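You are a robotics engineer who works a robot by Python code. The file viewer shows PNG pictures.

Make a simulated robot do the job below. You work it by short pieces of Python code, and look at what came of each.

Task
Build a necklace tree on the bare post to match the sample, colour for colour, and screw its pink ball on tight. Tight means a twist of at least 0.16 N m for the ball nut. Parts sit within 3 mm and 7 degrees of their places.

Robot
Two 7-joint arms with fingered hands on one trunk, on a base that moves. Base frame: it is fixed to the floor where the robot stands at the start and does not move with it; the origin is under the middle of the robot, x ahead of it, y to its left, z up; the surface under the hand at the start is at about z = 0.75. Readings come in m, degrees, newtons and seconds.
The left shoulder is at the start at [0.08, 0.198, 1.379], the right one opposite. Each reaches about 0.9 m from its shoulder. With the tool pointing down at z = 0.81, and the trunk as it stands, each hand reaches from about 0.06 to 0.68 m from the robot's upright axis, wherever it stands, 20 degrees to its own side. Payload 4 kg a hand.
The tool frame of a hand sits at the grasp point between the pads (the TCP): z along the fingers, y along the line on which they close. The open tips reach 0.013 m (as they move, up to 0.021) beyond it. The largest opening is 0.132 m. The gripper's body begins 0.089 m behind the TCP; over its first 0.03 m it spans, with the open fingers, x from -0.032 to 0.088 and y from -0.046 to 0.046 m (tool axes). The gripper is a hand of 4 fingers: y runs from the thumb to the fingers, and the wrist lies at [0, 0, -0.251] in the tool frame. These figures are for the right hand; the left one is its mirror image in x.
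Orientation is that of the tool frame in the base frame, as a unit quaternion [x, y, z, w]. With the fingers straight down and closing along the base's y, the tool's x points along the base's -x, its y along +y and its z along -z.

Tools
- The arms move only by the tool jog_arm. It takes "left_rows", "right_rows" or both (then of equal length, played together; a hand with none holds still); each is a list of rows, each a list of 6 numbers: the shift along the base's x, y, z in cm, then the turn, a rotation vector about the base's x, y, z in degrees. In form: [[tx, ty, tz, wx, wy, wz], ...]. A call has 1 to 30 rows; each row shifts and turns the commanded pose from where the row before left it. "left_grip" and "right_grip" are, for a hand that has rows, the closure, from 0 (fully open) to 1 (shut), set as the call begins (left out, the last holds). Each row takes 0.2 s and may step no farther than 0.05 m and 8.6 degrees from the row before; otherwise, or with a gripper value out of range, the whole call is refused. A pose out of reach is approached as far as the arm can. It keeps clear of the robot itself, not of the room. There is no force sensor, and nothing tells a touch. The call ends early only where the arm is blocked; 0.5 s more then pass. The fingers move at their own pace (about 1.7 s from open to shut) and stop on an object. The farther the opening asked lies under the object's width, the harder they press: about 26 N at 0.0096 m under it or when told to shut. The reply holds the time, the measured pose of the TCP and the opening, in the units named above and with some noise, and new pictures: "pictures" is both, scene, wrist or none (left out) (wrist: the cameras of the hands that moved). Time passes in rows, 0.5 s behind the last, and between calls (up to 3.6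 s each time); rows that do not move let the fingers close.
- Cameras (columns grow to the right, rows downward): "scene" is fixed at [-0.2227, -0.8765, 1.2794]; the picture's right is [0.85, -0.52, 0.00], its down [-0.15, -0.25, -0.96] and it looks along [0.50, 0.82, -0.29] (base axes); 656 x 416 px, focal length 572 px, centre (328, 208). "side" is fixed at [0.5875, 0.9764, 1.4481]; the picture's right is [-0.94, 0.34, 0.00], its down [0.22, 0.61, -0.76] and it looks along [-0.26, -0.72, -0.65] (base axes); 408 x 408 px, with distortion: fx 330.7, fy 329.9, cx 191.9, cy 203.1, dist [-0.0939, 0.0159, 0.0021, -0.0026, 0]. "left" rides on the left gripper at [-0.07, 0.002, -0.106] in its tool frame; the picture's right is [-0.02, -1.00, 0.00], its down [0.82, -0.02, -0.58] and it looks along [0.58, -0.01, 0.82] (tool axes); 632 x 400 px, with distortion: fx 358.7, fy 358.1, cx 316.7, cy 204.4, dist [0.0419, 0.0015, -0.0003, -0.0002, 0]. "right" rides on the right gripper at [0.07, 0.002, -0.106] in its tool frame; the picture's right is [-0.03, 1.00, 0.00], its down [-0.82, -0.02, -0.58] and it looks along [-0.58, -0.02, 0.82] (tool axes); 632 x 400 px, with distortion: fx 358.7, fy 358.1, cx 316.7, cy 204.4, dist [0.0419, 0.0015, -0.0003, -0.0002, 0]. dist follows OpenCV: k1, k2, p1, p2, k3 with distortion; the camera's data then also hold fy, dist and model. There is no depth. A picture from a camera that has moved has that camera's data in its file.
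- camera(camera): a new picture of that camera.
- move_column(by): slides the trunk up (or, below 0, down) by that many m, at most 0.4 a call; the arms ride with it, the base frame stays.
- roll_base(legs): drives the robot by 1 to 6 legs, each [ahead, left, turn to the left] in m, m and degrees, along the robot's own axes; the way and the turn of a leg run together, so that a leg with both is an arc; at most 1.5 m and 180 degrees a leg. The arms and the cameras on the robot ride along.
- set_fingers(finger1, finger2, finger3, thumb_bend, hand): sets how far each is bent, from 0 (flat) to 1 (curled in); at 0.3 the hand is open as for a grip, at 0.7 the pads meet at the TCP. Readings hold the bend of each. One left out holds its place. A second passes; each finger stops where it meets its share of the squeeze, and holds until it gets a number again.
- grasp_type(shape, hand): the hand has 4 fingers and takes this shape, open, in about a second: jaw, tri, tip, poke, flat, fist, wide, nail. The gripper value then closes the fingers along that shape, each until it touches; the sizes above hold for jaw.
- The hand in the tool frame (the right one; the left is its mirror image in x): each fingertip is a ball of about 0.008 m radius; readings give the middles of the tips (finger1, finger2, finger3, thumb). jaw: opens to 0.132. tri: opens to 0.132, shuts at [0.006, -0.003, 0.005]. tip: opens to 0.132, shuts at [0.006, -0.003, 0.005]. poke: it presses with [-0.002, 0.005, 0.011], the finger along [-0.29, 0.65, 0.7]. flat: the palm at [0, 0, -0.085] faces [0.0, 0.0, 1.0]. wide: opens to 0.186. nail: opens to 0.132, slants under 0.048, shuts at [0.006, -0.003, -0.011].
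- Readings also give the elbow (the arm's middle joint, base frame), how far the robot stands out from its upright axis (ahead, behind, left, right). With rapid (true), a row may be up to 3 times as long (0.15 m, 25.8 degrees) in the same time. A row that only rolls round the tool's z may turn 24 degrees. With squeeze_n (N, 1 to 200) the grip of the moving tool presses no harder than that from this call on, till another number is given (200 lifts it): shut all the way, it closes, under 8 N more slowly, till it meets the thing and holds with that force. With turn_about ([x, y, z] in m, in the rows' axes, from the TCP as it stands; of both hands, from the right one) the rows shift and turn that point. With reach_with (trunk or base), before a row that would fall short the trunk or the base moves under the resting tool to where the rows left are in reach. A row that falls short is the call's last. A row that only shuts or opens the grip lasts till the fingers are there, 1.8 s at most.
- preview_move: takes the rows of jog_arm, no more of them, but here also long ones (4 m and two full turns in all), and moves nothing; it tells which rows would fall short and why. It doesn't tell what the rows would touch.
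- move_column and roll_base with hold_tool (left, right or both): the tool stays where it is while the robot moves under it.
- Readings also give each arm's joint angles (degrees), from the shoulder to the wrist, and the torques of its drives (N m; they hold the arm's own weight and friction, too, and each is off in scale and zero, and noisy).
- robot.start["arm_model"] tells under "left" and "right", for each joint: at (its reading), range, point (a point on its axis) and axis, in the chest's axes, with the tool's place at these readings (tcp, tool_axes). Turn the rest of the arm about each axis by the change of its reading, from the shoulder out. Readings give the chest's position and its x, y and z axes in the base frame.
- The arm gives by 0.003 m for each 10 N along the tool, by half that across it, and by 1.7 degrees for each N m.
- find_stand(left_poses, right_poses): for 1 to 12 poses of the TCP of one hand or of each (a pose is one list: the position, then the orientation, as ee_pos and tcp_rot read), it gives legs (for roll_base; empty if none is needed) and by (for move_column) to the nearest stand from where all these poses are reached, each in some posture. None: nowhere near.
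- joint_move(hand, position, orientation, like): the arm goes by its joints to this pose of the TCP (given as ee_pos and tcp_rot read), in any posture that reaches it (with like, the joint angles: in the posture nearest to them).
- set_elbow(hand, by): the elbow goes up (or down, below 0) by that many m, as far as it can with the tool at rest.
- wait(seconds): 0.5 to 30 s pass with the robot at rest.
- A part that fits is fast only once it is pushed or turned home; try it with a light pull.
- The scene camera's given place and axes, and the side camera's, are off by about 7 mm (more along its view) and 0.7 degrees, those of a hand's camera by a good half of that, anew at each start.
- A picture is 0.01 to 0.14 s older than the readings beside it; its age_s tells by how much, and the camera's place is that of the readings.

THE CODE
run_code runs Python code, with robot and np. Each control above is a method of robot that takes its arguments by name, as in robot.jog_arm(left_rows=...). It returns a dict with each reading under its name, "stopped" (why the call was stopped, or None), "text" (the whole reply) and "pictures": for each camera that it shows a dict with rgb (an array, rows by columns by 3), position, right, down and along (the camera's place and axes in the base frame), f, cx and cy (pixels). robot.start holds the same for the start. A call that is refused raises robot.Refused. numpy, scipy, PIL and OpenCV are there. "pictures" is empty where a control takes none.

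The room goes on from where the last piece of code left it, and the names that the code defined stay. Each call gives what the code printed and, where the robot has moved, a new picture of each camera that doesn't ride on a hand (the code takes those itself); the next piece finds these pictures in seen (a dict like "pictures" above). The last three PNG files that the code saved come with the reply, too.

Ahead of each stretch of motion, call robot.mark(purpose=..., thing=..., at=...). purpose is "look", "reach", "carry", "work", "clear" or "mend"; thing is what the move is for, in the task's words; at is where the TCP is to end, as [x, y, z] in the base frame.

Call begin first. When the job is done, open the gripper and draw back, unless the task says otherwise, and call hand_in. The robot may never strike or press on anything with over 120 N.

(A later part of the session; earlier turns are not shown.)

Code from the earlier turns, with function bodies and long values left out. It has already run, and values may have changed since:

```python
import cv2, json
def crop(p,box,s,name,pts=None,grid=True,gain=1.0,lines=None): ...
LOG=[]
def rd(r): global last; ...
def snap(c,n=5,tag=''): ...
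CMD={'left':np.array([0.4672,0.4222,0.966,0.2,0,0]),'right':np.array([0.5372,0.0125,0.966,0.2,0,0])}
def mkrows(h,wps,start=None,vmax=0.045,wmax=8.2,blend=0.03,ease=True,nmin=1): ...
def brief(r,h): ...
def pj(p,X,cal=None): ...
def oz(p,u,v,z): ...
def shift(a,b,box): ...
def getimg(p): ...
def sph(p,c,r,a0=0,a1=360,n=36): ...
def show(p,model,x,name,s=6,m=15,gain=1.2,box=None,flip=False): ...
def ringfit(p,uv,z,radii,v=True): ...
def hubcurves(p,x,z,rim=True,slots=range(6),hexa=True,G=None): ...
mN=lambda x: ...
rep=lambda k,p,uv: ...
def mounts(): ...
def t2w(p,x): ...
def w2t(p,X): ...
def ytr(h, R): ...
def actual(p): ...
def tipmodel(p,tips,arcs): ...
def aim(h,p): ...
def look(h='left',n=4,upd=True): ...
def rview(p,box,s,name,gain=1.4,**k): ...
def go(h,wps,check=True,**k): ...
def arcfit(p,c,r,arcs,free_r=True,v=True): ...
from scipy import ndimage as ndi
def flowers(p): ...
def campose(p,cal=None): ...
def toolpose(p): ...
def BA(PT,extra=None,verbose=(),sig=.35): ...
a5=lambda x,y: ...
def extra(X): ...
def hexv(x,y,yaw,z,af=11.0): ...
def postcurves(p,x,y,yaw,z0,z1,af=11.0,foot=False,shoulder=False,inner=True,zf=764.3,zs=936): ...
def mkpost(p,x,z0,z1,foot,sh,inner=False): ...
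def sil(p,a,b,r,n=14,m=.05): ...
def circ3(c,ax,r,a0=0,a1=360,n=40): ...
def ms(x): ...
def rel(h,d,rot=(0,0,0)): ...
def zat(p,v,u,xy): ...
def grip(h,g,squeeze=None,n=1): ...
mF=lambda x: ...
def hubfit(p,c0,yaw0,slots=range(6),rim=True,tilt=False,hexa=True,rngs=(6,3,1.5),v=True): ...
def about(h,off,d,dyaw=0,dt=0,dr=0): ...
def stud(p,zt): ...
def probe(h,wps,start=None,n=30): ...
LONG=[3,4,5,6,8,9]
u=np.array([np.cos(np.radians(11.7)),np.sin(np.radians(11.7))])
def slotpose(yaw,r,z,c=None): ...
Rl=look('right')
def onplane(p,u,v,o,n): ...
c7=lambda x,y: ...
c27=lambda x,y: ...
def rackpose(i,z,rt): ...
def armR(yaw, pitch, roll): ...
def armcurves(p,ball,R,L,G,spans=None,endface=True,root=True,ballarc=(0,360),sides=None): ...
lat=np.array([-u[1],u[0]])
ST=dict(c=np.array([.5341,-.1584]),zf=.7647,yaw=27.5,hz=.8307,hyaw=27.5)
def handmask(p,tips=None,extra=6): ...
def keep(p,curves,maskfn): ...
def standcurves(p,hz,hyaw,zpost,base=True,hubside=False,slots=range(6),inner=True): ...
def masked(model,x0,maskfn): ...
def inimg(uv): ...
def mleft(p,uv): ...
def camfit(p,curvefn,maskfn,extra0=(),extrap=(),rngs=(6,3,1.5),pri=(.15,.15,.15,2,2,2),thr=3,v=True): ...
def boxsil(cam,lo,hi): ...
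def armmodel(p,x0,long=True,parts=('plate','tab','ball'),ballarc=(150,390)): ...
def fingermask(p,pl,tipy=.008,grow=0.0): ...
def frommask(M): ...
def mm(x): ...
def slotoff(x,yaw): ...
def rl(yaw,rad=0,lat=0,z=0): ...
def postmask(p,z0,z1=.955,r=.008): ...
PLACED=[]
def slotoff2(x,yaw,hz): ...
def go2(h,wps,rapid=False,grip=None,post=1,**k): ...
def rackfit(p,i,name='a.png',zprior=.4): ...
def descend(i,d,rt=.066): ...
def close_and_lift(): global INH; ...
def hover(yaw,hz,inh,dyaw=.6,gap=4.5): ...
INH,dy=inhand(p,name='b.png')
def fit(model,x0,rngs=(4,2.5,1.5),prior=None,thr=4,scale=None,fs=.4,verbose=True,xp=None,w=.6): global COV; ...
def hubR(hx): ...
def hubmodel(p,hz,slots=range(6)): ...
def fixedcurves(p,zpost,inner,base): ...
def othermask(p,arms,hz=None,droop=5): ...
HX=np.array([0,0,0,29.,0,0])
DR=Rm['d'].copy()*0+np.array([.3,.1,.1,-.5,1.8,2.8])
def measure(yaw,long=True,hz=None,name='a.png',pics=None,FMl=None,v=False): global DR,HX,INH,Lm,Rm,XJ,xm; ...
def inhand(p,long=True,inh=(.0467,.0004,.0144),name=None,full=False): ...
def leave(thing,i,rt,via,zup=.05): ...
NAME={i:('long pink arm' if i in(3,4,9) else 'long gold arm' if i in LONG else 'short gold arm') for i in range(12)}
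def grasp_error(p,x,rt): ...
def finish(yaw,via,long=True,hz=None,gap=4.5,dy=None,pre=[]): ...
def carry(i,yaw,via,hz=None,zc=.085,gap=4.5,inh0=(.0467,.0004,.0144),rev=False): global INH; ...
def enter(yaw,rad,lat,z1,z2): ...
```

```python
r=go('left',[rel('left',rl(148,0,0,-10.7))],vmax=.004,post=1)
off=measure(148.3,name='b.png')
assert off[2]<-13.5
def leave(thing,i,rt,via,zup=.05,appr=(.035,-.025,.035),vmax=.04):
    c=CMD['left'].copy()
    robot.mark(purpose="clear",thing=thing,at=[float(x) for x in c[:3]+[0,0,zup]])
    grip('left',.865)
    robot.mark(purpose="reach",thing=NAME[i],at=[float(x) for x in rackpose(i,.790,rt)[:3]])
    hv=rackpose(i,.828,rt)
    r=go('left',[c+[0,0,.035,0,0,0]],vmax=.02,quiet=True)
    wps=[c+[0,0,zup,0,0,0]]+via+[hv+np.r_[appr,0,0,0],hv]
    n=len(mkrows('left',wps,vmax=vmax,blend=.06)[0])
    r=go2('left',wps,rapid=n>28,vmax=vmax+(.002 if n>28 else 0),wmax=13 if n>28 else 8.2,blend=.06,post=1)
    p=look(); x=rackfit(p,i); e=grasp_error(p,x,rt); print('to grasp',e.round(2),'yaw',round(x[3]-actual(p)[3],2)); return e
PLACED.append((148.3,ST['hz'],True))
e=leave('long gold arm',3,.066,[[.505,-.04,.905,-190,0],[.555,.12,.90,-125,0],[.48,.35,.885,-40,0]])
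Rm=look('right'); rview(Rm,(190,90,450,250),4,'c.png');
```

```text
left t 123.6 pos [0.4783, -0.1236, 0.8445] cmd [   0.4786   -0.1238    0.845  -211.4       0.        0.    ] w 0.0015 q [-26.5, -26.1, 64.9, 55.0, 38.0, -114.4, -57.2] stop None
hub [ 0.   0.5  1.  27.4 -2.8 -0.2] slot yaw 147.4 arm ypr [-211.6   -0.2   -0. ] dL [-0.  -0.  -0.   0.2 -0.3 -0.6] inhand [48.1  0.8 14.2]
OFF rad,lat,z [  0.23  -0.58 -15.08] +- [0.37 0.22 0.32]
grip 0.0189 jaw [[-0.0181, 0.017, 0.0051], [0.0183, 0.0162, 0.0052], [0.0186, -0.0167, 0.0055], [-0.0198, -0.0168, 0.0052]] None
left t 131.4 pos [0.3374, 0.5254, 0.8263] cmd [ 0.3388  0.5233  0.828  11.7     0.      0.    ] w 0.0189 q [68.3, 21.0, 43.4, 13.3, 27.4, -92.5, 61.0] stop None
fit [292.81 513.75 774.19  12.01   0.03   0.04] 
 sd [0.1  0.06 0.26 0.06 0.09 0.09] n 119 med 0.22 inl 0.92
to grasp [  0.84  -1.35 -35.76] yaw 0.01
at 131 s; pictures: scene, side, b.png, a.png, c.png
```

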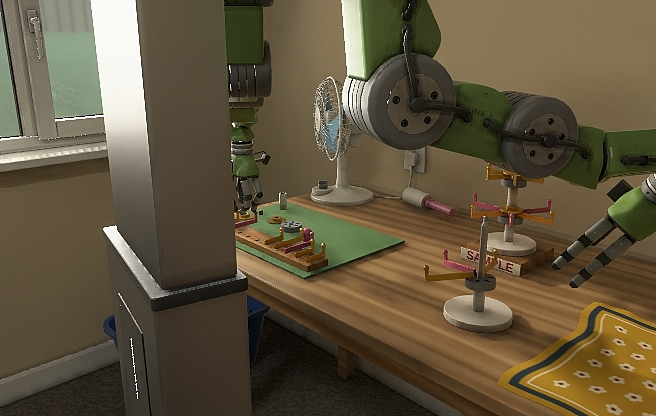

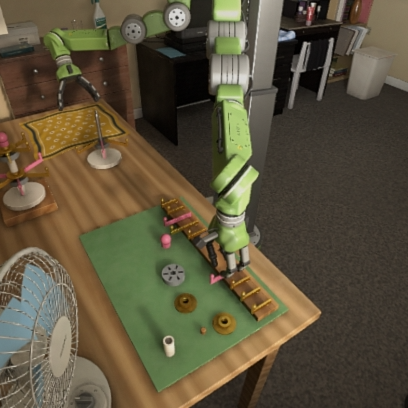

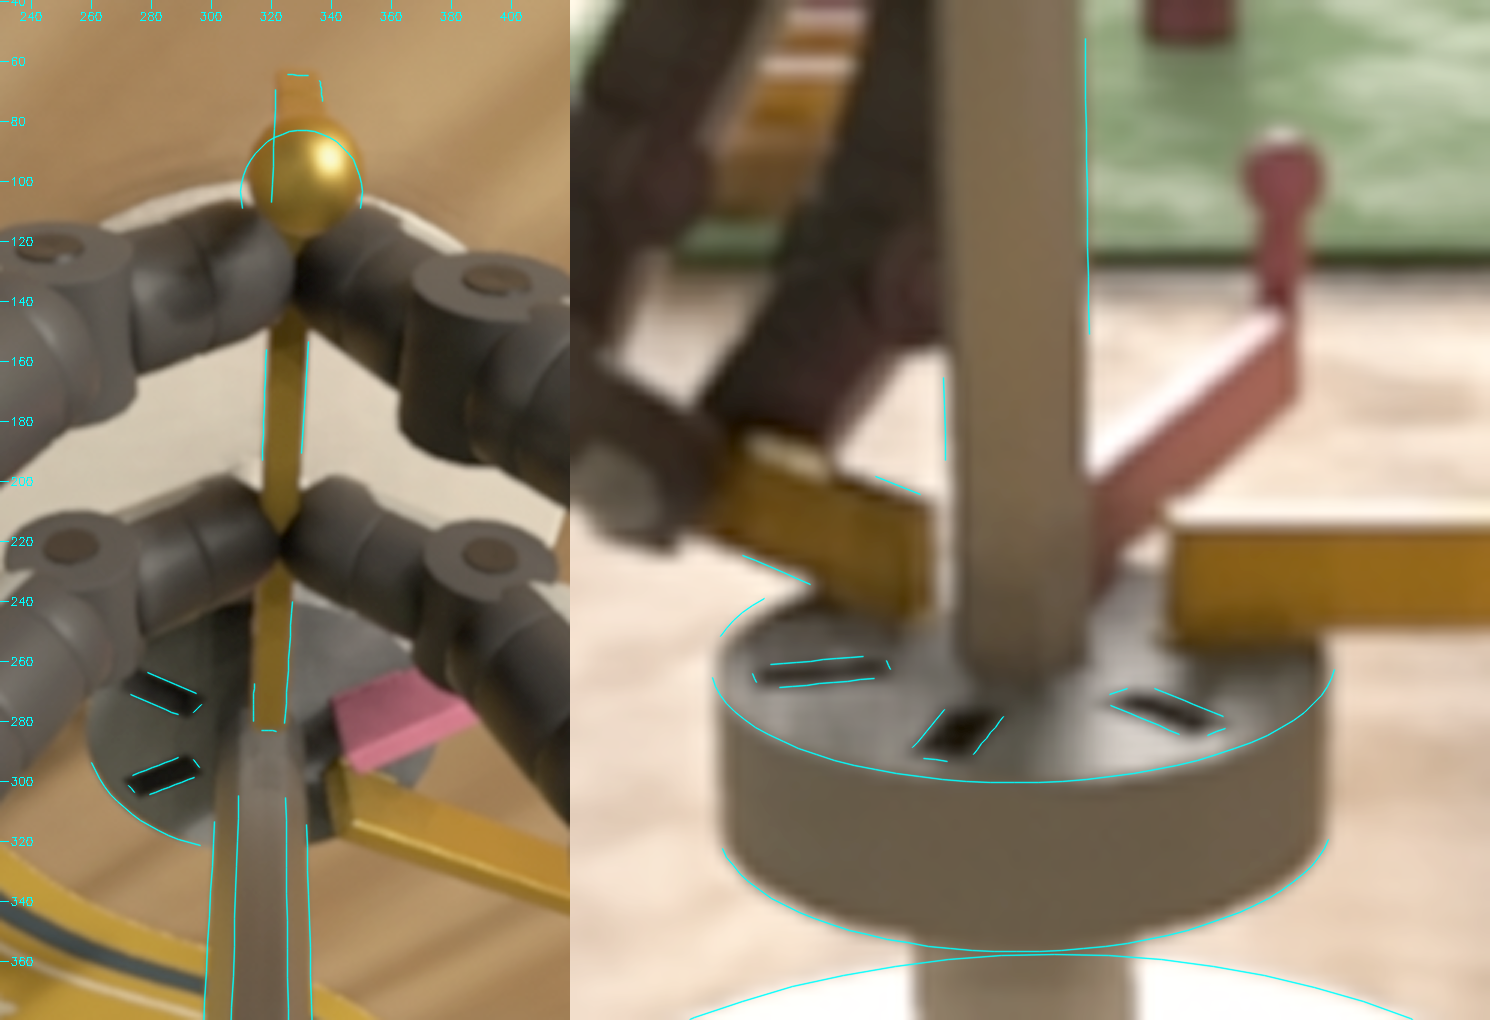

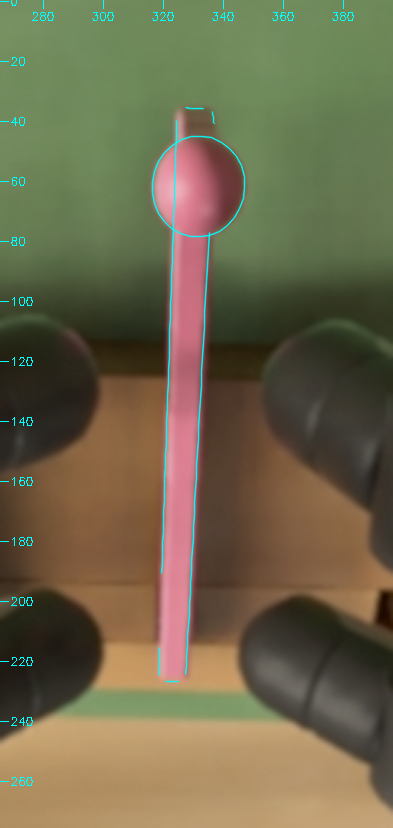

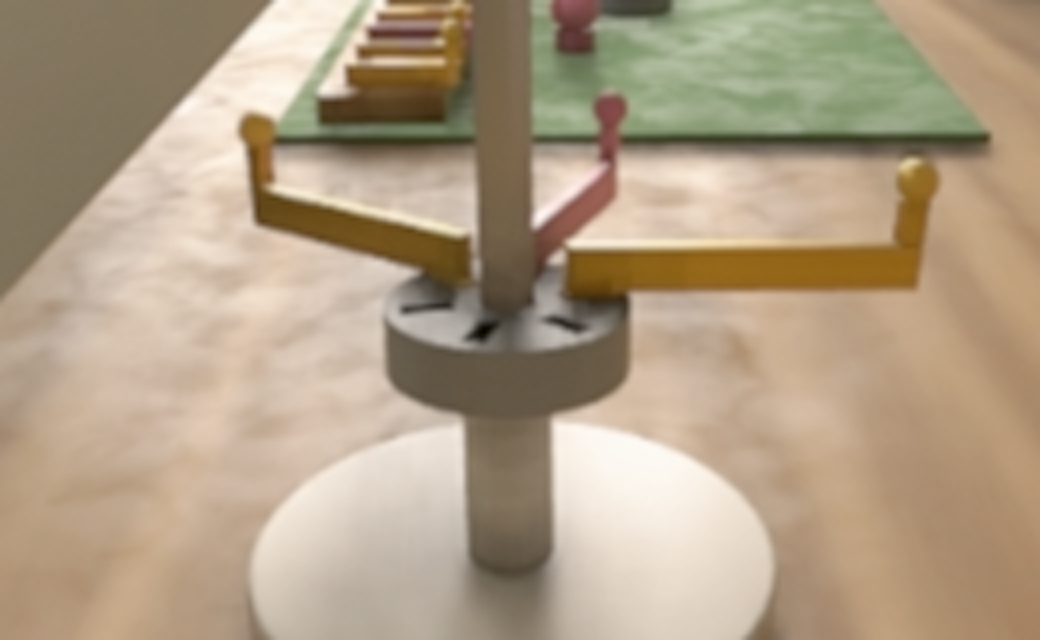

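```python
def settle(i,e,rt=.066):
    er,el=e[:2]@u,e[:2]@lat
    if abs(el)>1.0 or abs(e[2])>1.5 or abs(er)>2.5:
        print('nudge'); go('left',[rel('left',[e[0]*.8,e[1]*.8,e[2]])],nmin=2,quiet=True)
        p=look(); x=rackfit(p,i,zprior=.7); e=grasp_error(p,x,rt); print('grasp err rad,lat,z',np.round([e[:2]@u,e[:2]@lat,e[2]],2))
        assert abs(e[:2]@lat)<1.4 and abs(e[2])<2
e,xk=descend(3,[.6,-1.0,-36.6]); settle(3,e)
off=carry(3,-152.3,[[.47,.37,.885,-25,0],[.555,.13,.90,-90,0],[.47,-.09,.905,-140,0]])
```

```text
left t 132.9 pos [0.3398, 0.5231, 0.7893] cmd [ 0.3394  0.5223  0.7914 11.7     0.      0.    ] w 0.0189 q [68.1, 26.1, 31.8, 15.0, 25.0, -86.5, 58.9] stop None
fit [292.21 513.02 773.5   11.84   0.03   0.02] 
 sd [0.1  0.05 0.18 0.05 0.07 0.08] n 122 med 0.19 inl 0.93
grasp err rad,lat,z [-0.54  0.9  -0.37]
grip 0.0022 jaw [[-0.018, 0.0067, 0.0054], [0.0179, 0.0069, 0.0043], [0.018, -0.0084, 0.0042], [-0.0193, -0.0077, 0.0048]] None
in hand [47.9  0.5 15. ] -0.15
left t 140.8 pos [0.4757, -0.1901, 0.8823] cmd [   0.4747   -0.1892    0.8825 -152.1466    0.        0.    ] w 0.0026 q [-35.6, -21.6, 72.0, 45.2, 39.2, -117.3, 12.6] stop None
left t 143.0 pos [0.4748, -0.1895, 0.8666] cmd [   0.4747   -0.1892    0.8665 -152.1466    0.        0.    ] w 0.0026 q [-35.6, -20.7, 69.4, 45.0, 37.5, -114.2, 11.0] stop None
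hub [-0.   0.5  0.8 28.1 -3.2  0.4] slot yaw 208.1 arm ypr [-151.3   -0.4    0.9] dL [ 0.  -0.   0.   1.1  0.7 -0.8] inhand [47.8 -0.3 15.1]
OFF rad,lat,z [ 1.06 -0.54  4.76] +- [0.22 0.3  0.25]
at 143 s; pictures: scene, side, a.png
```

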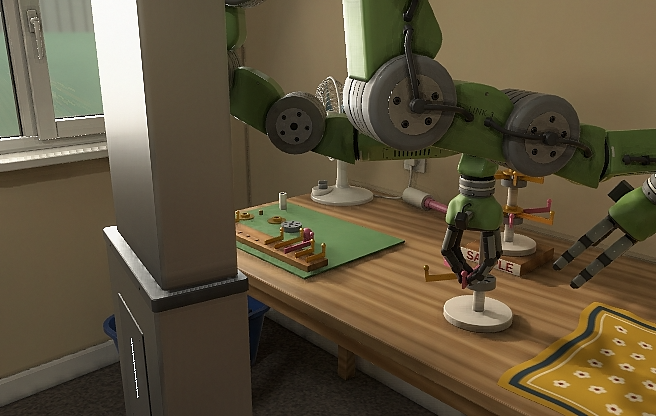

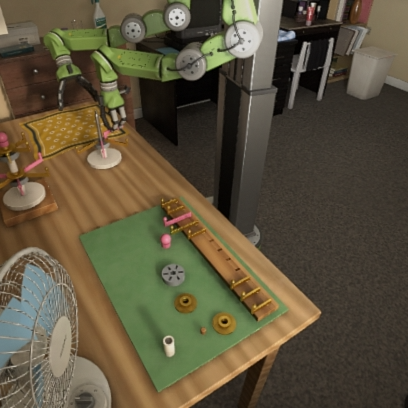

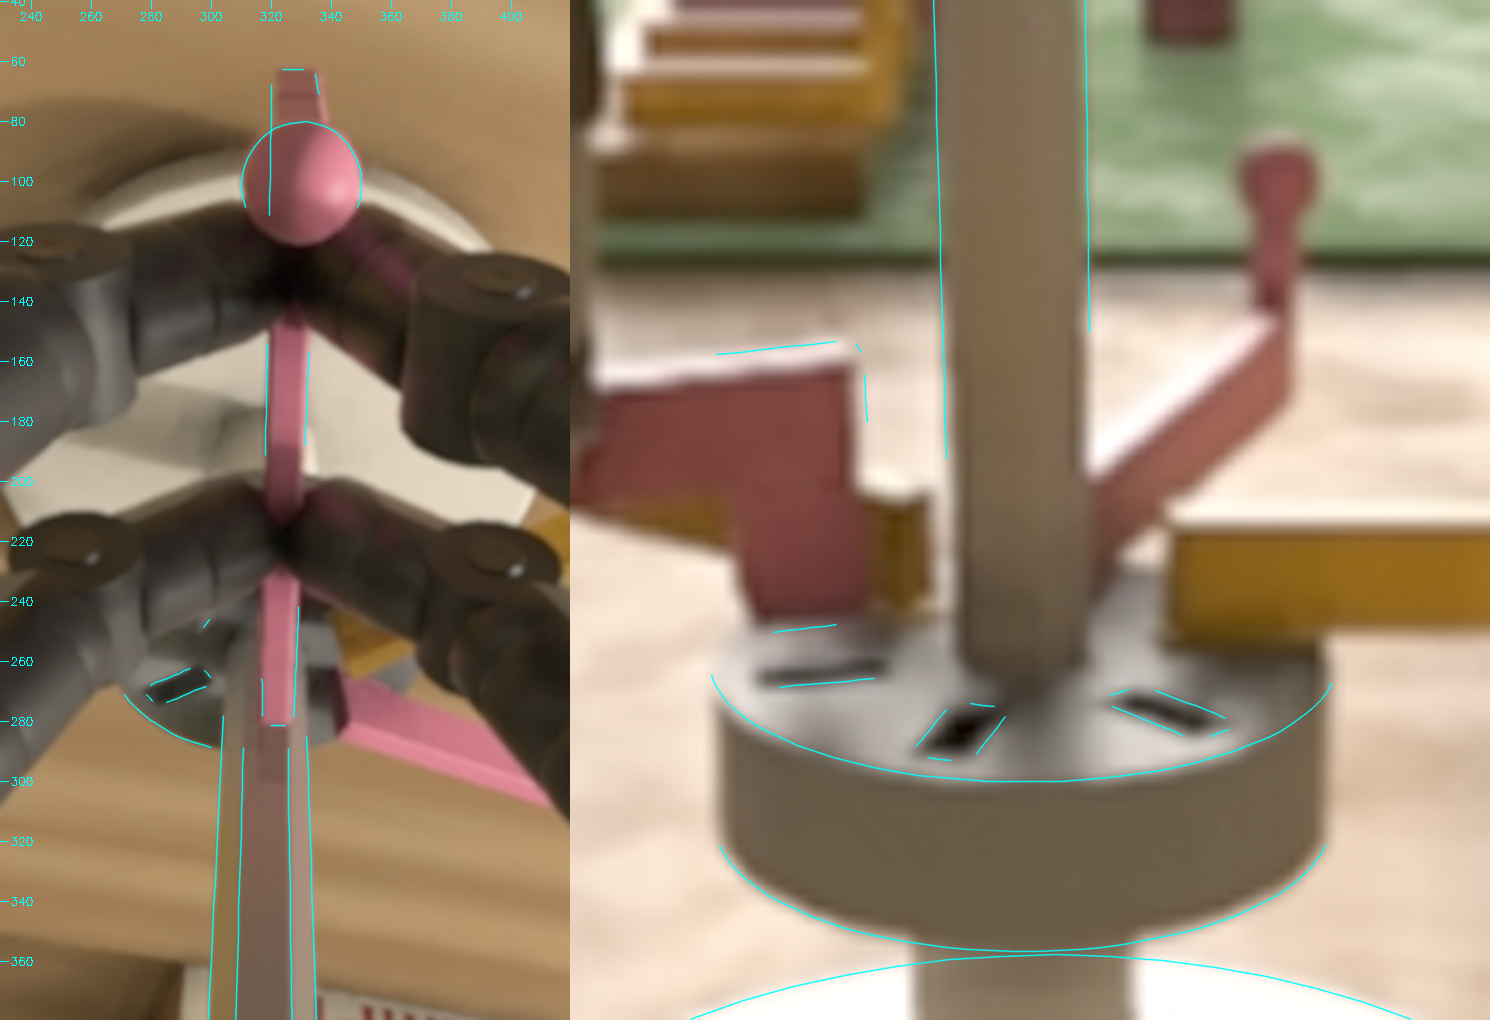

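```python
def mouth(off,yaw):
    Rs=hubR(HX)@armR(yaw,0,0); zz=Rs.T@[0,0,1.]; o=off-zz*off[2]/zz[2]; return o
def put(off,yaw,thing,depth=3.5,gain=.8):
    o=mouth(off,yaw); print('at mouth',o.round(2))
    robot.mark(purpose="work",thing=thing+": tab into the hub's slot",at=[float(x) for x in CMD['left'][:3]-[0,0,(off[2]+15)/1000]])
    enter(yaw,-gain*o[0],-gain*o[1],-max(off[2]-1.5,.5),-off[2]-depth)
put(off,208.1,'long pink arm')
off=measure(208.1)
```

```text
at mouth [ 0.91 -0.75  0.  ]
left t 144.5 pos [0.4752, -0.189, 0.8591] cmd [   0.4756   -0.1893    0.8582 -152.1466    0.        0.    ] w 0.0026 q [-35.5, -20.0, 67.9, 44.7, 36.6, -112.6, 10.1] stop None
hub [-0.3  0.5  1.1 28.3 -2.6  0.3] slot yaw 208.3 arm ypr [-151.4   -0.5    0.7] dL [-0.   0.1  0.   1.8  0.3 -0.2] inhand [47.7 -0.1 14.6]
OFF rad,lat,z [-0.52 -0.92 -4.17] +- [0.22 0.22 0.26]
at 145 s; pictures: scene, side, a.png
```

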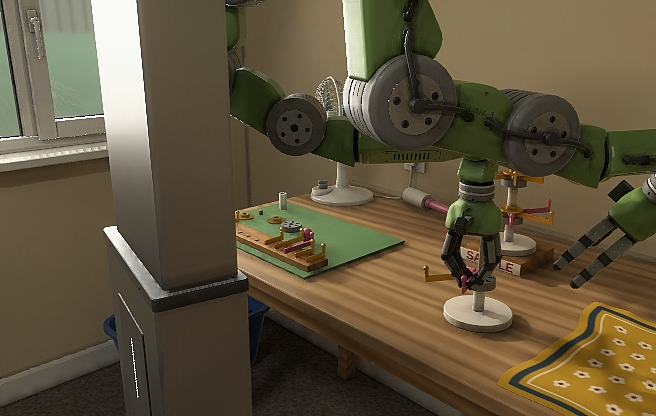

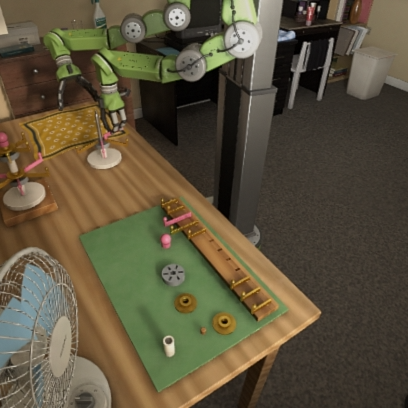

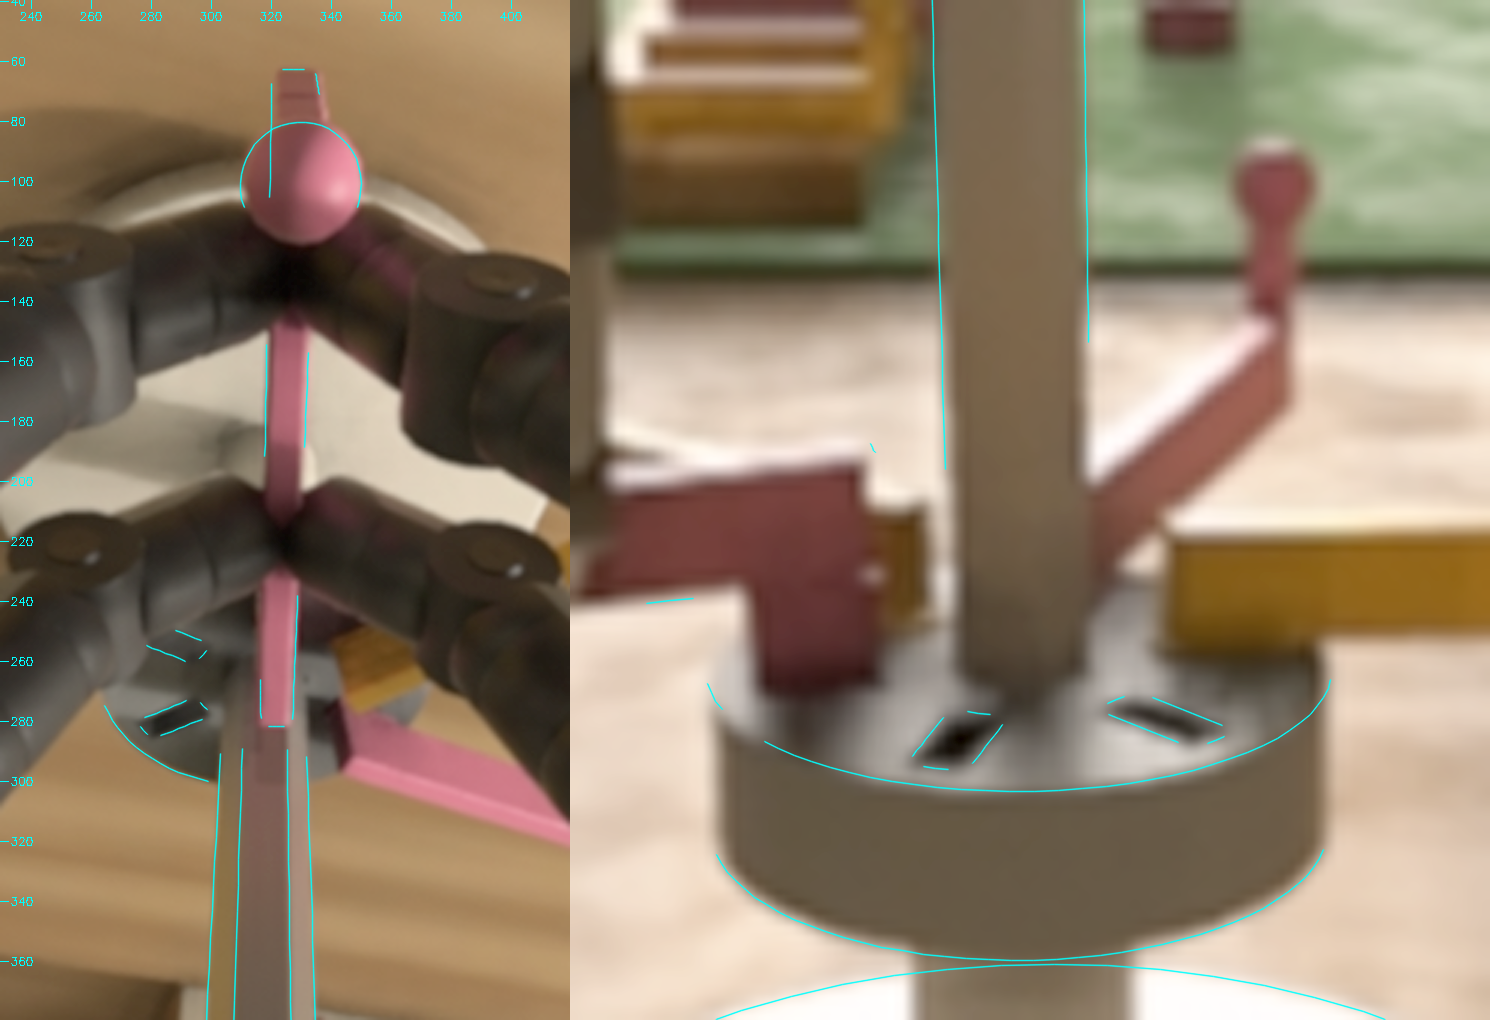

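```python
r=go('left',[rel('left',rl(208,0,0,-11.3))],vmax=.004,post=1)
off=measure(208.1,name='b.png')
assert off[2]<-13.5
PLACED.append((208.2,ST['hz'],True))
def leave2(thing,i,rt,via,pre,zup=.05):
    c=CMD['left'].copy()
    robot.mark(purpose="clear",thing=thing,at=[float(x) for x in c[:3]+[0,0,zup]])
    grip('left',.865)
    robot.mark(purpose="reach",thing=NAME[i],at=[float(x) for x in rackpose(i,.790,rt)[:3]])
    hv=rackpose(i,.828,rt)
    r=go('left',[c+[0,0,.035,0,0,0]],vmax=.02,quiet=True)
    r1,p1=mkrows('left',[c+[0,0,zup,0,0,0]]+via+[pre],vmax=.04,blend=.06)
    r2_,p2=mkrows('left',[hv+[.02,0,.006,0,0,0],hv],start=p1[-1],vmax=.018,blend=.02,ease=False)
    rows=r1+r2_+[[0.]*6]; print(len(rows),'rows')
    for k in range(0,len(rows),30):
        ch=rows[k:k+30]
        t=robot.preview_move(left_rows=ch)['text']; assert 'every row is in reach' in t,t
        r=rd(robot.jog_arm(left_rows=ch))
        if r['stopped']: print(r['text']); CMD['left']=actual(snap('left',1)); raise RuntimeError('stopped')
    CMD['left']=p2[-1].copy(); brief(r,'left')
    p=look(); x=rackfit(p,i); e=grasp_error(p,x,rt); print('to grasp',e.round(2),'yaw',round(x[3]-actual(p)[3],2)); return e
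e=leave2('long pink arm',9,.066,[[.475,-.09,.905,-125,0],[.55,.12,.885,-55,0]],[.475,.285,.845,5,0])
Rm=look('right'); rview(Rm,(190,90,470,250),4,'c.png');
```

```text
left t 145.7 pos [0.476, -0.1881, 0.8464] cmd [   0.4756   -0.1893    0.8469 -152.1466    0.        0.    ] w 0.003 q [-35.3, -19.4, 66.1, 44.5, 35.5, -110.4, 8.7] stop None
hub [-0.2  0.4  0.7 24.9 -0.8  0.5] slot yaw 204.9 arm ypr [-151.8   -0.5    1.1] dL [-0.   0.1  0.   0.7 -0.6 -1.5] inhand [47.7  0.4 14.6]
OFF rad,lat,z [ -1.01  -0.26 -14.97] +- [0.21 0.18 0.24]
grip 0.0192 jaw [[-0.0184, 0.0171, 0.0047], [0.0173, 0.0163, 0.0052], [0.0187, -0.0165, 0.0055], [-0.0189, -0.0168, 0.0046]] None
27 rows
left t 154.3 pos [0.3898, 0.2908, 0.8268] cmd [ 0.3883  0.2915  0.828  11.7     0.      0.    ] w 0.0188 q [45.8, -35.6, 80.2, 39.7, 31.3, -101.5, 87.2] stop None
fit [341.68 281.24 774.48  11.92   0.02   0.07] 
 sd [0.11 0.06 0.36 0.06 0.09 0.09] n 117 med 0.23 inl 0.84
to grasp [ -0.38   0.37 -35.59] yaw -0.0
at 154 s; pictures: scene, side, b.png, a.png, c.png
```

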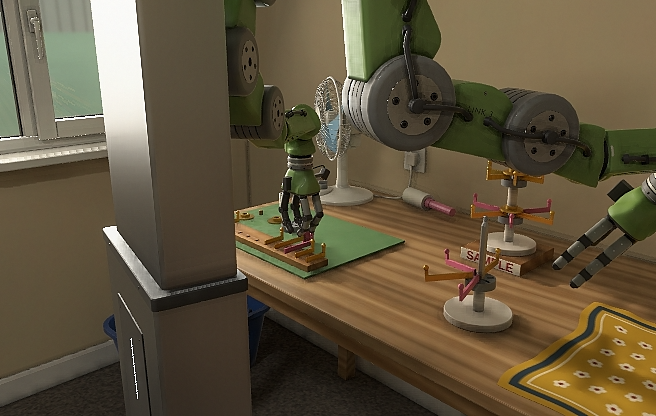

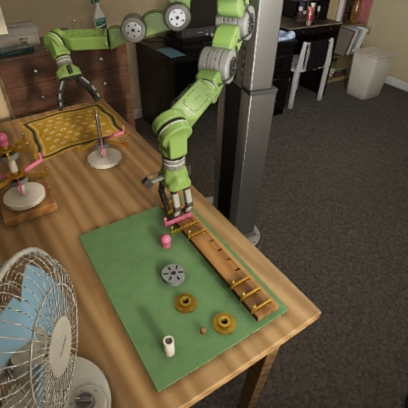

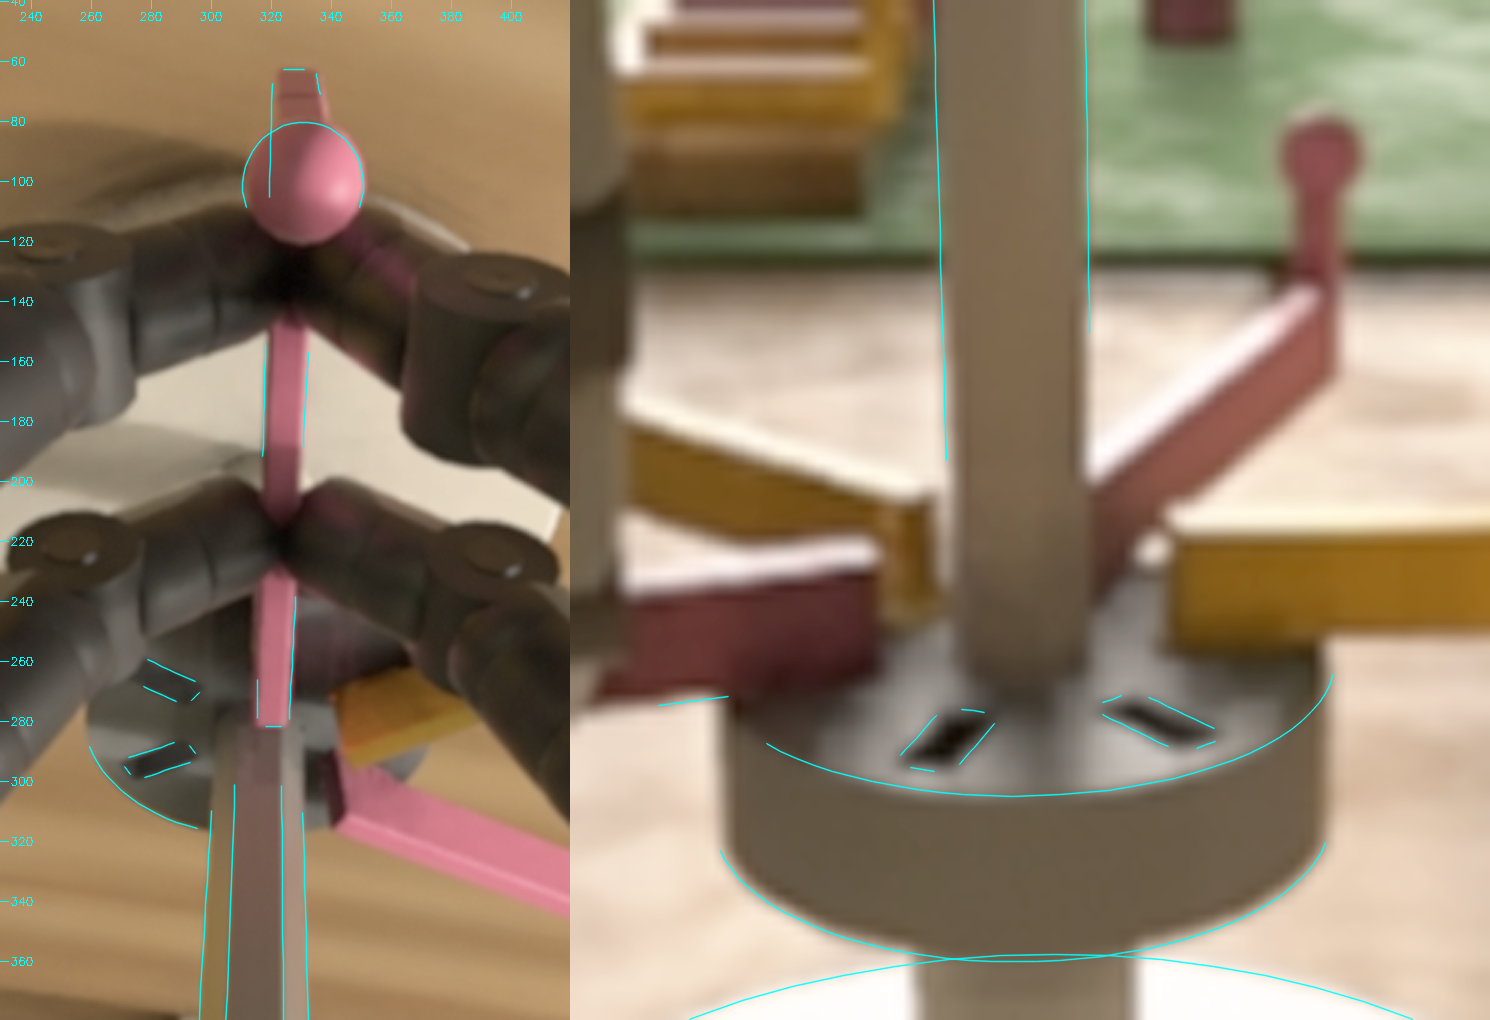

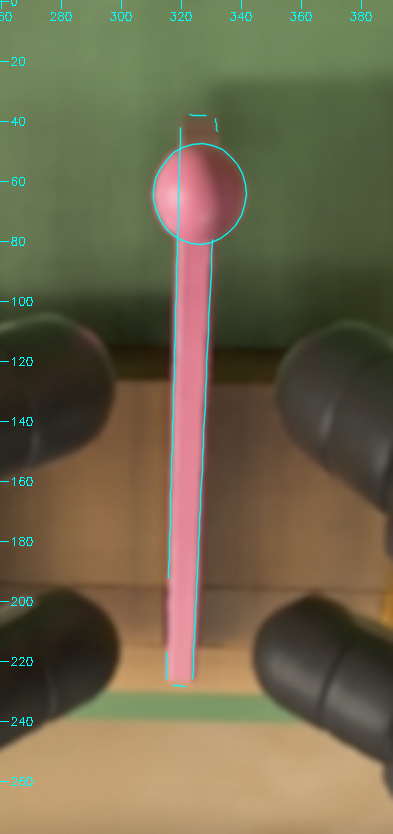

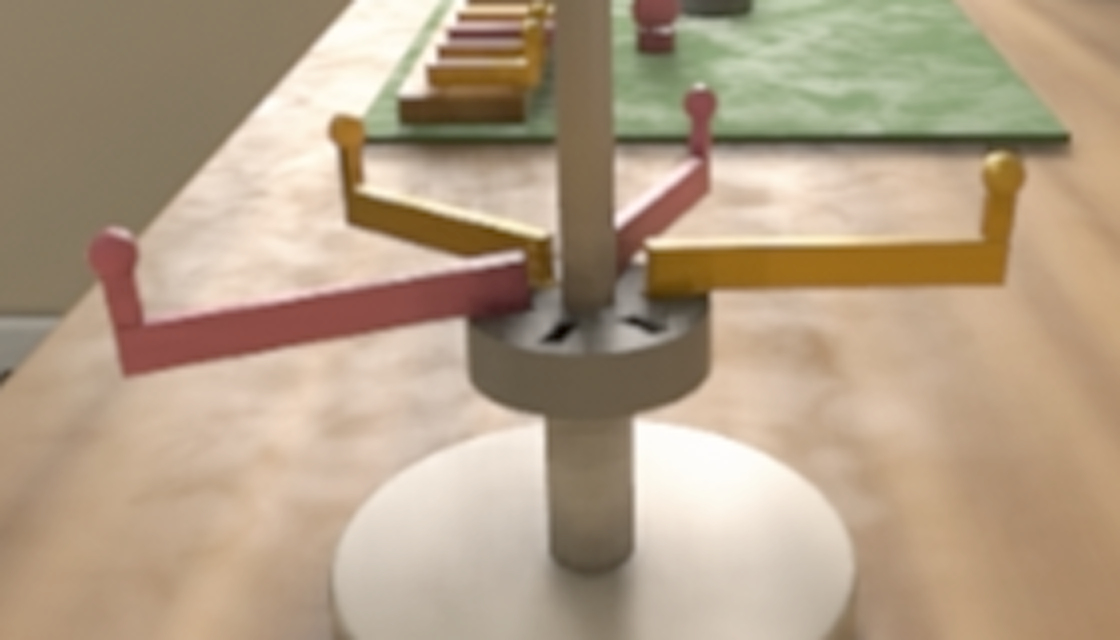

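```python
def hubonly(hz=None,name=None):
    global HX,DR
    hz=ST['hz'] if hz is None else hz
    Rm=look('right'); Rm['d']=DR.copy()
    Mo=othermask(Rm,PLACED); Mp=postmask(Rm,hz); hR=hubmodel(Rm,hz)
    m1=masked(lambda h:hR(h)[:-1],HX,frommask(Mo|Mp)); m2=masked(lambda h:hR(h)[-1:],HX,frommask(Mo))
    fx=fixedcurves(Rm,(hz+.016,min(hz+.07,.935)),False,True); cR=masked(lambda _:fx,None,frommask(Mo))(None)
    def m(x): Rm['d']=x[:6].copy(); return m1(x[6:])+m2(x[6:])+cR
    x=fit(m,np.r_[DR,HX],rngs=(4,2.5,1.5),prior=np.r_[[.15]*3,[1.]*3,.3,.3,.4,3,1.5,1.5],xp=np.r_[DR,0,0,0,27.5,0,0],thr=3,verbose=False); m(x)
    HX=x[6:].copy(); DR=x[:6].copy(); print('hub',HX.round(1),'DR',DR.round(1))
    if name: show(Rm,m,x,name,s=5,flip=True)
hubonly()
e,xk=descend(9,[-.3,.3,-36.3]); settle(9,e)
c=CMD['left']
off=carry(9,HX[3]-60,[[.50,.26,.885,0,0],[.61,.02,.905,-15,0],[.635,-.14,.905,-30,0]],zc=.055)
```

```text
hub [-0.3  0.3  1.1 12.4 -1.7 -0. ] DR [ 0.9  0.5  0.  -1.1  6.   3.1]
left t 155.4 pos [0.3887, 0.292, 0.7914] cmd [ 0.388   0.2918  0.7917 11.7     0.      0.    ] w 0.0188 q [45.9, -31.2, 73.8, 37.1, 28.6, -95.5, 84.5] stop None
fit [341.49 282.13 773.78  11.71   0.11   0.01] 
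 sd [0.1  0.06 0.21 0.05 0.08 0.09] n 120 med 0.26 inl 0.91
grasp err rad,lat,z [-0.62 -0.53 -0.71]
grip 0.0034 jaw [[-0.0179, 0.0064, 0.0053], [0.0174, 0.0063, 0.0044], [0.0184, -0.0079, 0.0036], [-0.0194, -0.0077, 0.0038]] None
in hand [47.6  0.1 16. ] -0.17
left t 162.2 pos [0.5788, -0.2076, 0.8837] cmd [  0.579   -0.2076   0.8835 -47.4535   0.       0.    ] w 0.0036 q [-30.5, 7.6, 65.2, 13.3, 32.4, -104.0, 105.8] stop None
left t 164.2 pos [0.5794, -0.2083, 0.8667] cmd [  0.579   -0.2076   0.8675 -47.4535   0.       0.    ] w 0.0036 q [-30.2, 8.4, 60.8, 16.3, 32.0, -103.2, 105.3] stop None
hub [-0.   0.4  1.  10.7 -1.2 -1. ] slot yaw 310.7 arm ypr [-47.1   0.7  -0.5] dL [-0.  -0.  -0.   0.4  0.9 -1. ] inhand [47.1 -0.2 15.7]
OFF rad,lat,z [ 0.86 -1.27  4.99] +- [0.48 0.36 0.34]
at 164 s; pictures: scene, side, a.png
```

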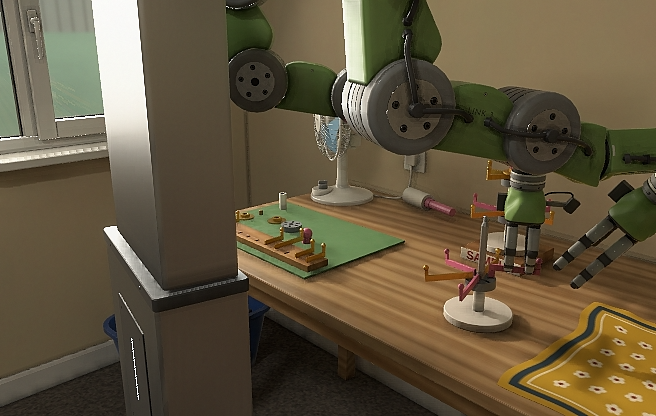

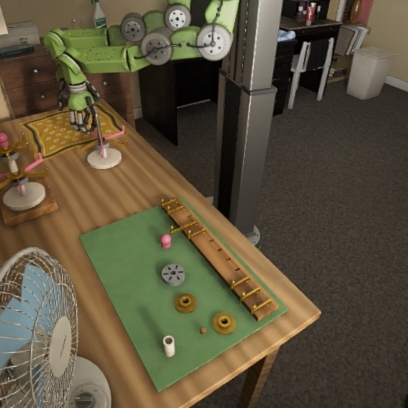

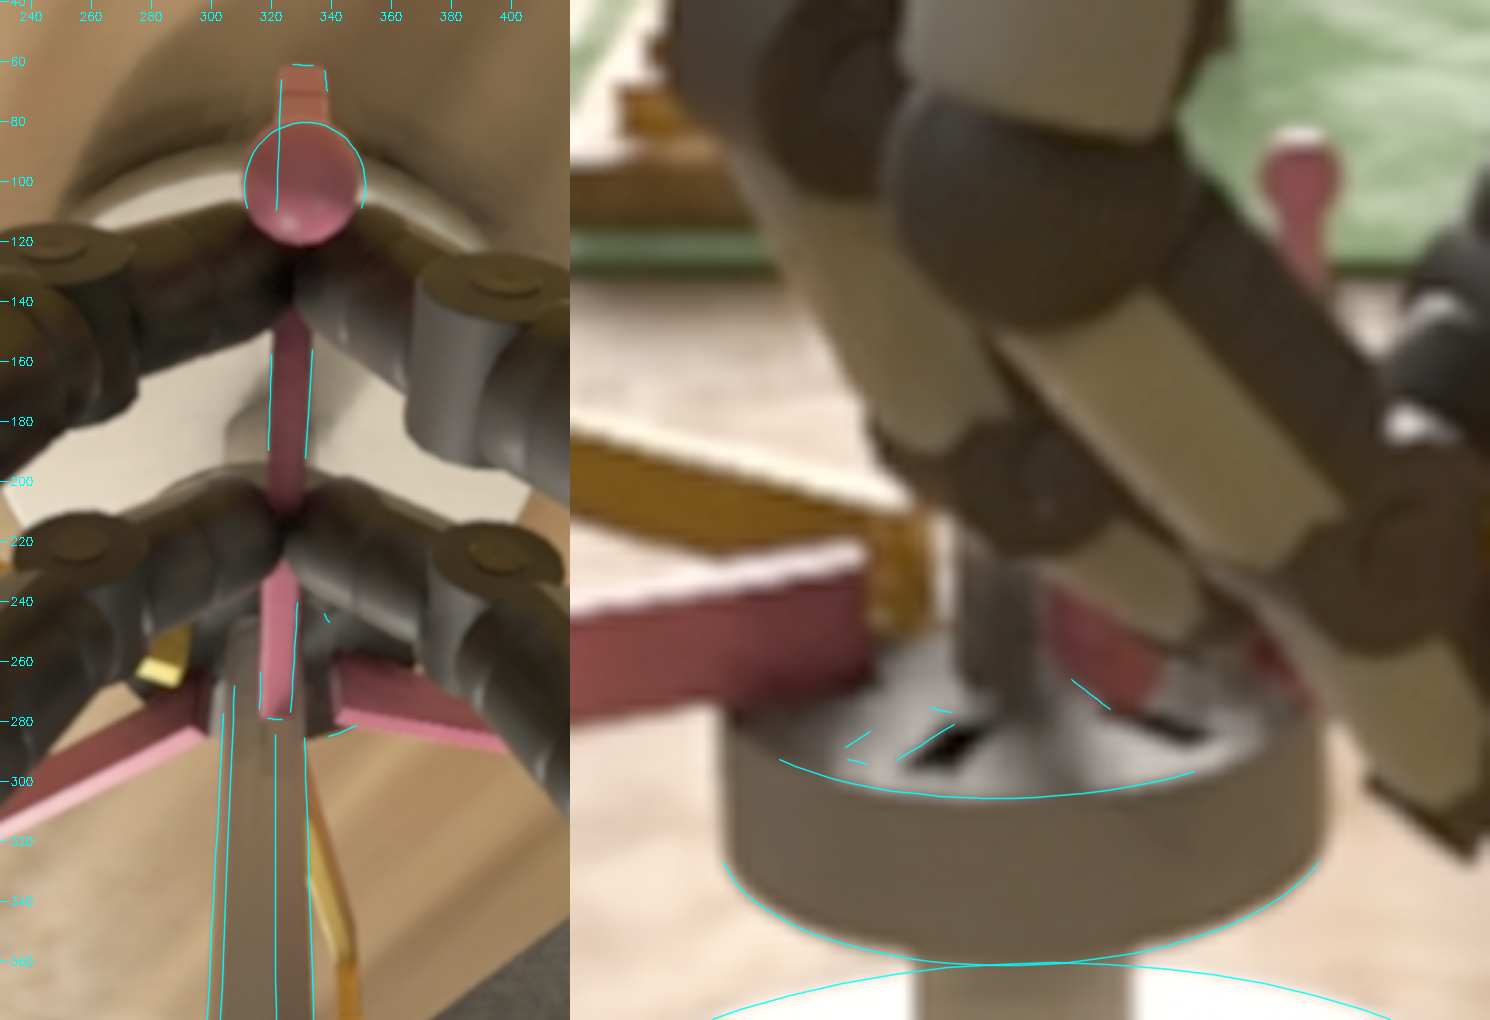

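```python
Rs_=[p for p in LOG if p['cam']=='right']
for p in Rs_[-12:]: print(p['position'],p['along'],p.get('d',np.zeros(6)).round(1))
Rfree=Rs_[-2]
REF={k:Rl[k].copy() for k in('position','right','down','along')}
def fixref(p):
    p.setdefault('orig',{k:p[k].copy() for k in REF}); p.update({k:v.copy() for k,v in REF.items()}); p.pop('_R',None); return p
def lookR():
    return fixref(snap('right',4))
# reference: the picture with the bare hub
fixref(Rl); Rl['d']=np.zeros(6); hR=hubmodel(Rl,ST['hz']); m1=masked(lambda h:hR(h),np.r_[0,0,0,30,0,0],frommask(postmask(Rl,ST['hz']))); fx=fixedcurves(Rl,(.85,.93),False,True)
def m(x): Rl['d']=x[:6].copy(); return m1(np.r_[0,0,x[7],x[6],0,0])+fx
x=fit(m,np.r_[np.zeros(6),30,0],rngs=(5,3,1.5),prior=np.r_[[.15]*3,[1.5]*3,2,1],thr=3); m(x); DR0=x[:6].copy()
crop(Rfree,(280,160,365,215),14,'a.png',gain=1.3)
print(shift(Rl,Rfree,(250,50,390,110)),shift(Rl,Rfree,(215,205,290,230)))
```

```text
[ 0.6124 -0.4547  0.9697] [-0.2306  0.9135 -0.3351] [0. 0. 0. 0. 0. 0.]
[ 0.6128 -0.4561  0.9704] [-0.2314  0.9133 -0.3353] [ 0.8  0.2  0.1 -0.8  5.3  2.8]
[ 0.6129 -0.4561  0.9704] [-0.2314  0.9133 -0.3352] [ 0.8  0.3  0.1 -0.9  5.4  2.7]
[ 0.6127 -0.4561  0.9704] [-0.2314  0.9133 -0.3352] [ 0.8  0.3  0.1 -0.9  5.5  2.4]
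[ 0.6127 -0.4563  0.9704] [-0.2314  0.9134 -0.335 ] [ 0.8  0.3  0.  -0.9  5.4  2.7]
[ 0.6119 -0.4539  0.9701] [-0.232   0.9134 -0.3346] [0. 0. 0. 0. 0. 0.]
[ 0.6114 -0.4562  0.9691] [-0.2309  0.9144 -0.3326] [ 0.9  0.3  0.  -1.8  5.9  2. ]
[ 0.6114 -0.4562  0.969 ] [-0.2309  0.9143 -0.3327] [ 0.9  0.3  0.1 -2.   6.1  2.1]
[ 0.6113 -0.4564  0.9691] [-0.2308  0.9144 -0.3326] [ 0.9  0.3  0.1 -2.1  6.4  2.3]
[ 0.6131 -0.4557  0.9704] [-0.2296  0.914  -0.3344] [0. 0. 0. 0. 0. 0.]
[ 0.6131 -0.4557  0.9704] [-0.2296  0.914  -0.3344] [ 0.9  0.5  0.  -1.1  6.   3.1]
[ 0.613  -0.4564  0.9703] [-0.2309  0.9136 -0.3346] [ 0.9  0.4  0.  -1.6  5.6  3.4]
fit [ 0.17  0.06  0.12 -0.61  0.59  1.04 29.67 -0.1 ] 
 sd [0.1  0.13 0.08 0.72 0.74 0.57 0.35 0.24] n 294 med 0.24 inl 0.88
[ 0.0289 -0.6179] [1.9781 0.1179]
at 164 s; pictures: a.png
```

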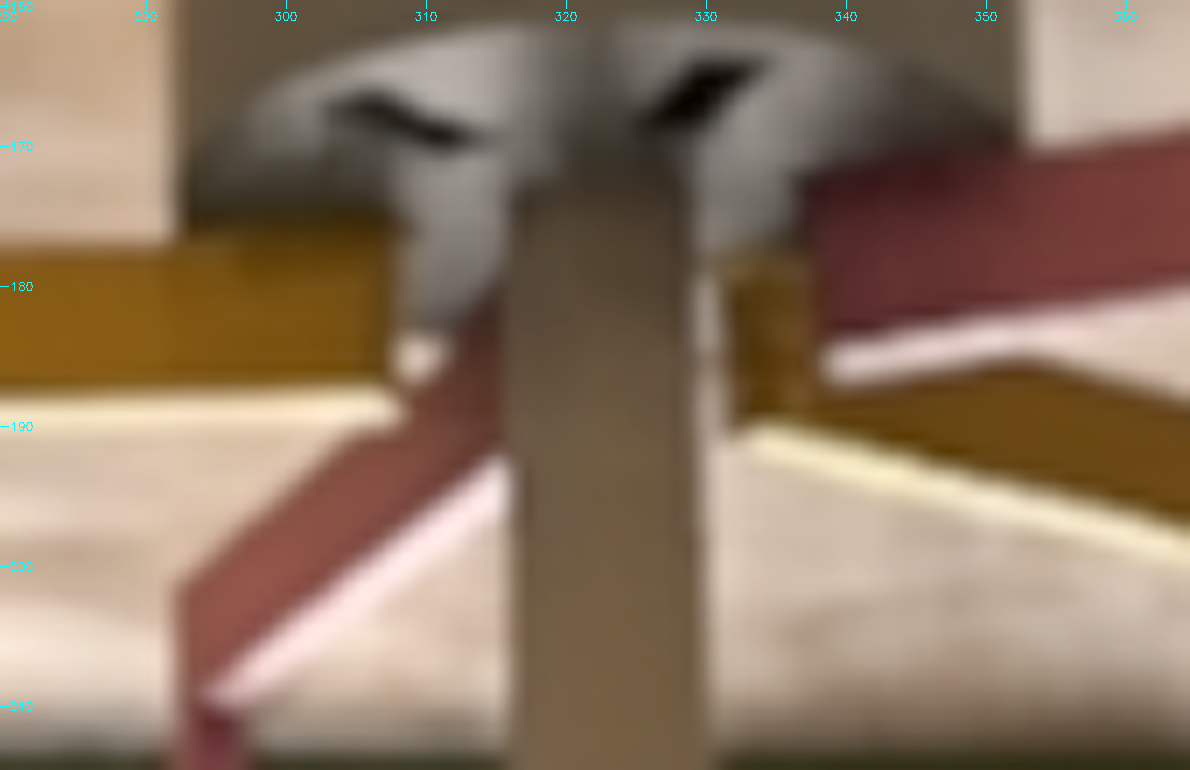

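```python
def blob(p,uv,rx=8,ry=4):
    g=p['rgb'].astype(float).mean(2); uv=np.array(uv,float)
    for it in range(3):
        a,b=int(round(uv[0])),int(round(uv[1])); sub=g[b-ry:b+ry+1,a-rx:a+rx+1]
        lo=sub.min(); th=lo+.45*(np.median(sub)-lo); w=np.clip(th-sub,0,None)
        lab,n=ndi.label(w>0); k=lab[np.unravel_index(np.argmin(sub),sub.shape)]; w=w*(lab==k)
        yy,xx=np.mgrid[-ry:ry+1,-rx:rx+1]; uv=np.array([a+(w*xx).sum()/w.sum(),b+(w*yy).sum()/w.sum()])
    return uv
def slotyaw(p,hz,slots):
    out=[]
    for s in slots:
        X=np.r_[ST['c'],hz]+rl(s,.019); uv=blob(p,pj(p,X)[0],6,3); Y=oz(p,*uv,hz); d=Y[:2]-ST['c']
        out.append((np.degrees(np.arctan2(d[1],d[0]))%60,np.linalg.norm(d)*1000))
    return np.round(out,1)
PRR=np.r_[[.05]*3,[.4]*3]
def hubonly(hz=None,name=None,pic=None,y0=None):
    global HX,DR
    hz=ST['hz'] if hz is None else hz
    Rm=lookR() if pic is None else fixref(pic); Rm['d']=DR0.copy()
    Mo=othermask(Rm,PLACED); Mp=postmask(Rm,hz); hR=hubmodel(Rm,hz)
    H0=np.r_[0,0,0,HX[3] if y0 is None else y0,HX[4:]*.5]
    free=[k for k in range(6) if not any(abs((H0[3]+60*k-a+180)%360-180)<25 and abs(z-hz)<.02 for a,z,l in PLACED)]
    hR=hubmodel(Rm,hz,free)
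    Mo2=cv2.erode(Mo,np.ones((5,5),np.uint8))
    m1=masked(lambda h:hR(h)[:-1],H0,frommask(Mo2|Mp)); m2=masked(lambda h:hR(h)[-1:],H0,frommask(Mo))
    fx=fixedcurves(Rm,(hz+.016,min(hz+.07,.935)),False,True); cR=masked(lambda _:fx,None,frommask(Mo))(None)
    def m(x): Rm['d']=x[:6].copy(); return m1(x[6:])+m2(x[6:])+cR
    x=fit(m,np.r_[DR0,H0],rngs=(2,1.5),prior=np.r_[PRR,.3,.3,.5,2,1.5,1.5],xp=np.r_[DR0,0,0,0,H0[3],0,0],thr=3,verbose=False); m(x)
    HX=x[6:].copy(); DR=x[:6].copy(); print('hub',HX.round(1),'DR',DR.round(1))
    if name: show(Rm,m,x,name,s=6,flip=True)
fixref(Rfree); Rfree['d']=DR0.copy(); print(slotyaw(Rfree,ST['hz'],[265,325]))
Rl['d']=DR0.copy(); print(slotyaw(Rl,ST['hz'],[270,330,30,210]))
HX=np.array([0,0,0,25.,-1,0]); hubonly(pic=Rfree,name='a.png')
```

```text
[[24.  16.7]
 [29.3 18.1]]
[[31.  18.6]
 [29.1 19.5]
 [28.6 18.8]
 [30.3 18.9]]
hub [-0.1  0.2  0.4 25.3 -0.8 -0.4] DR [ 0.2  0.1  0.1 -0.7  0.6  1.3]
at 164 s; pictures: a.png
```

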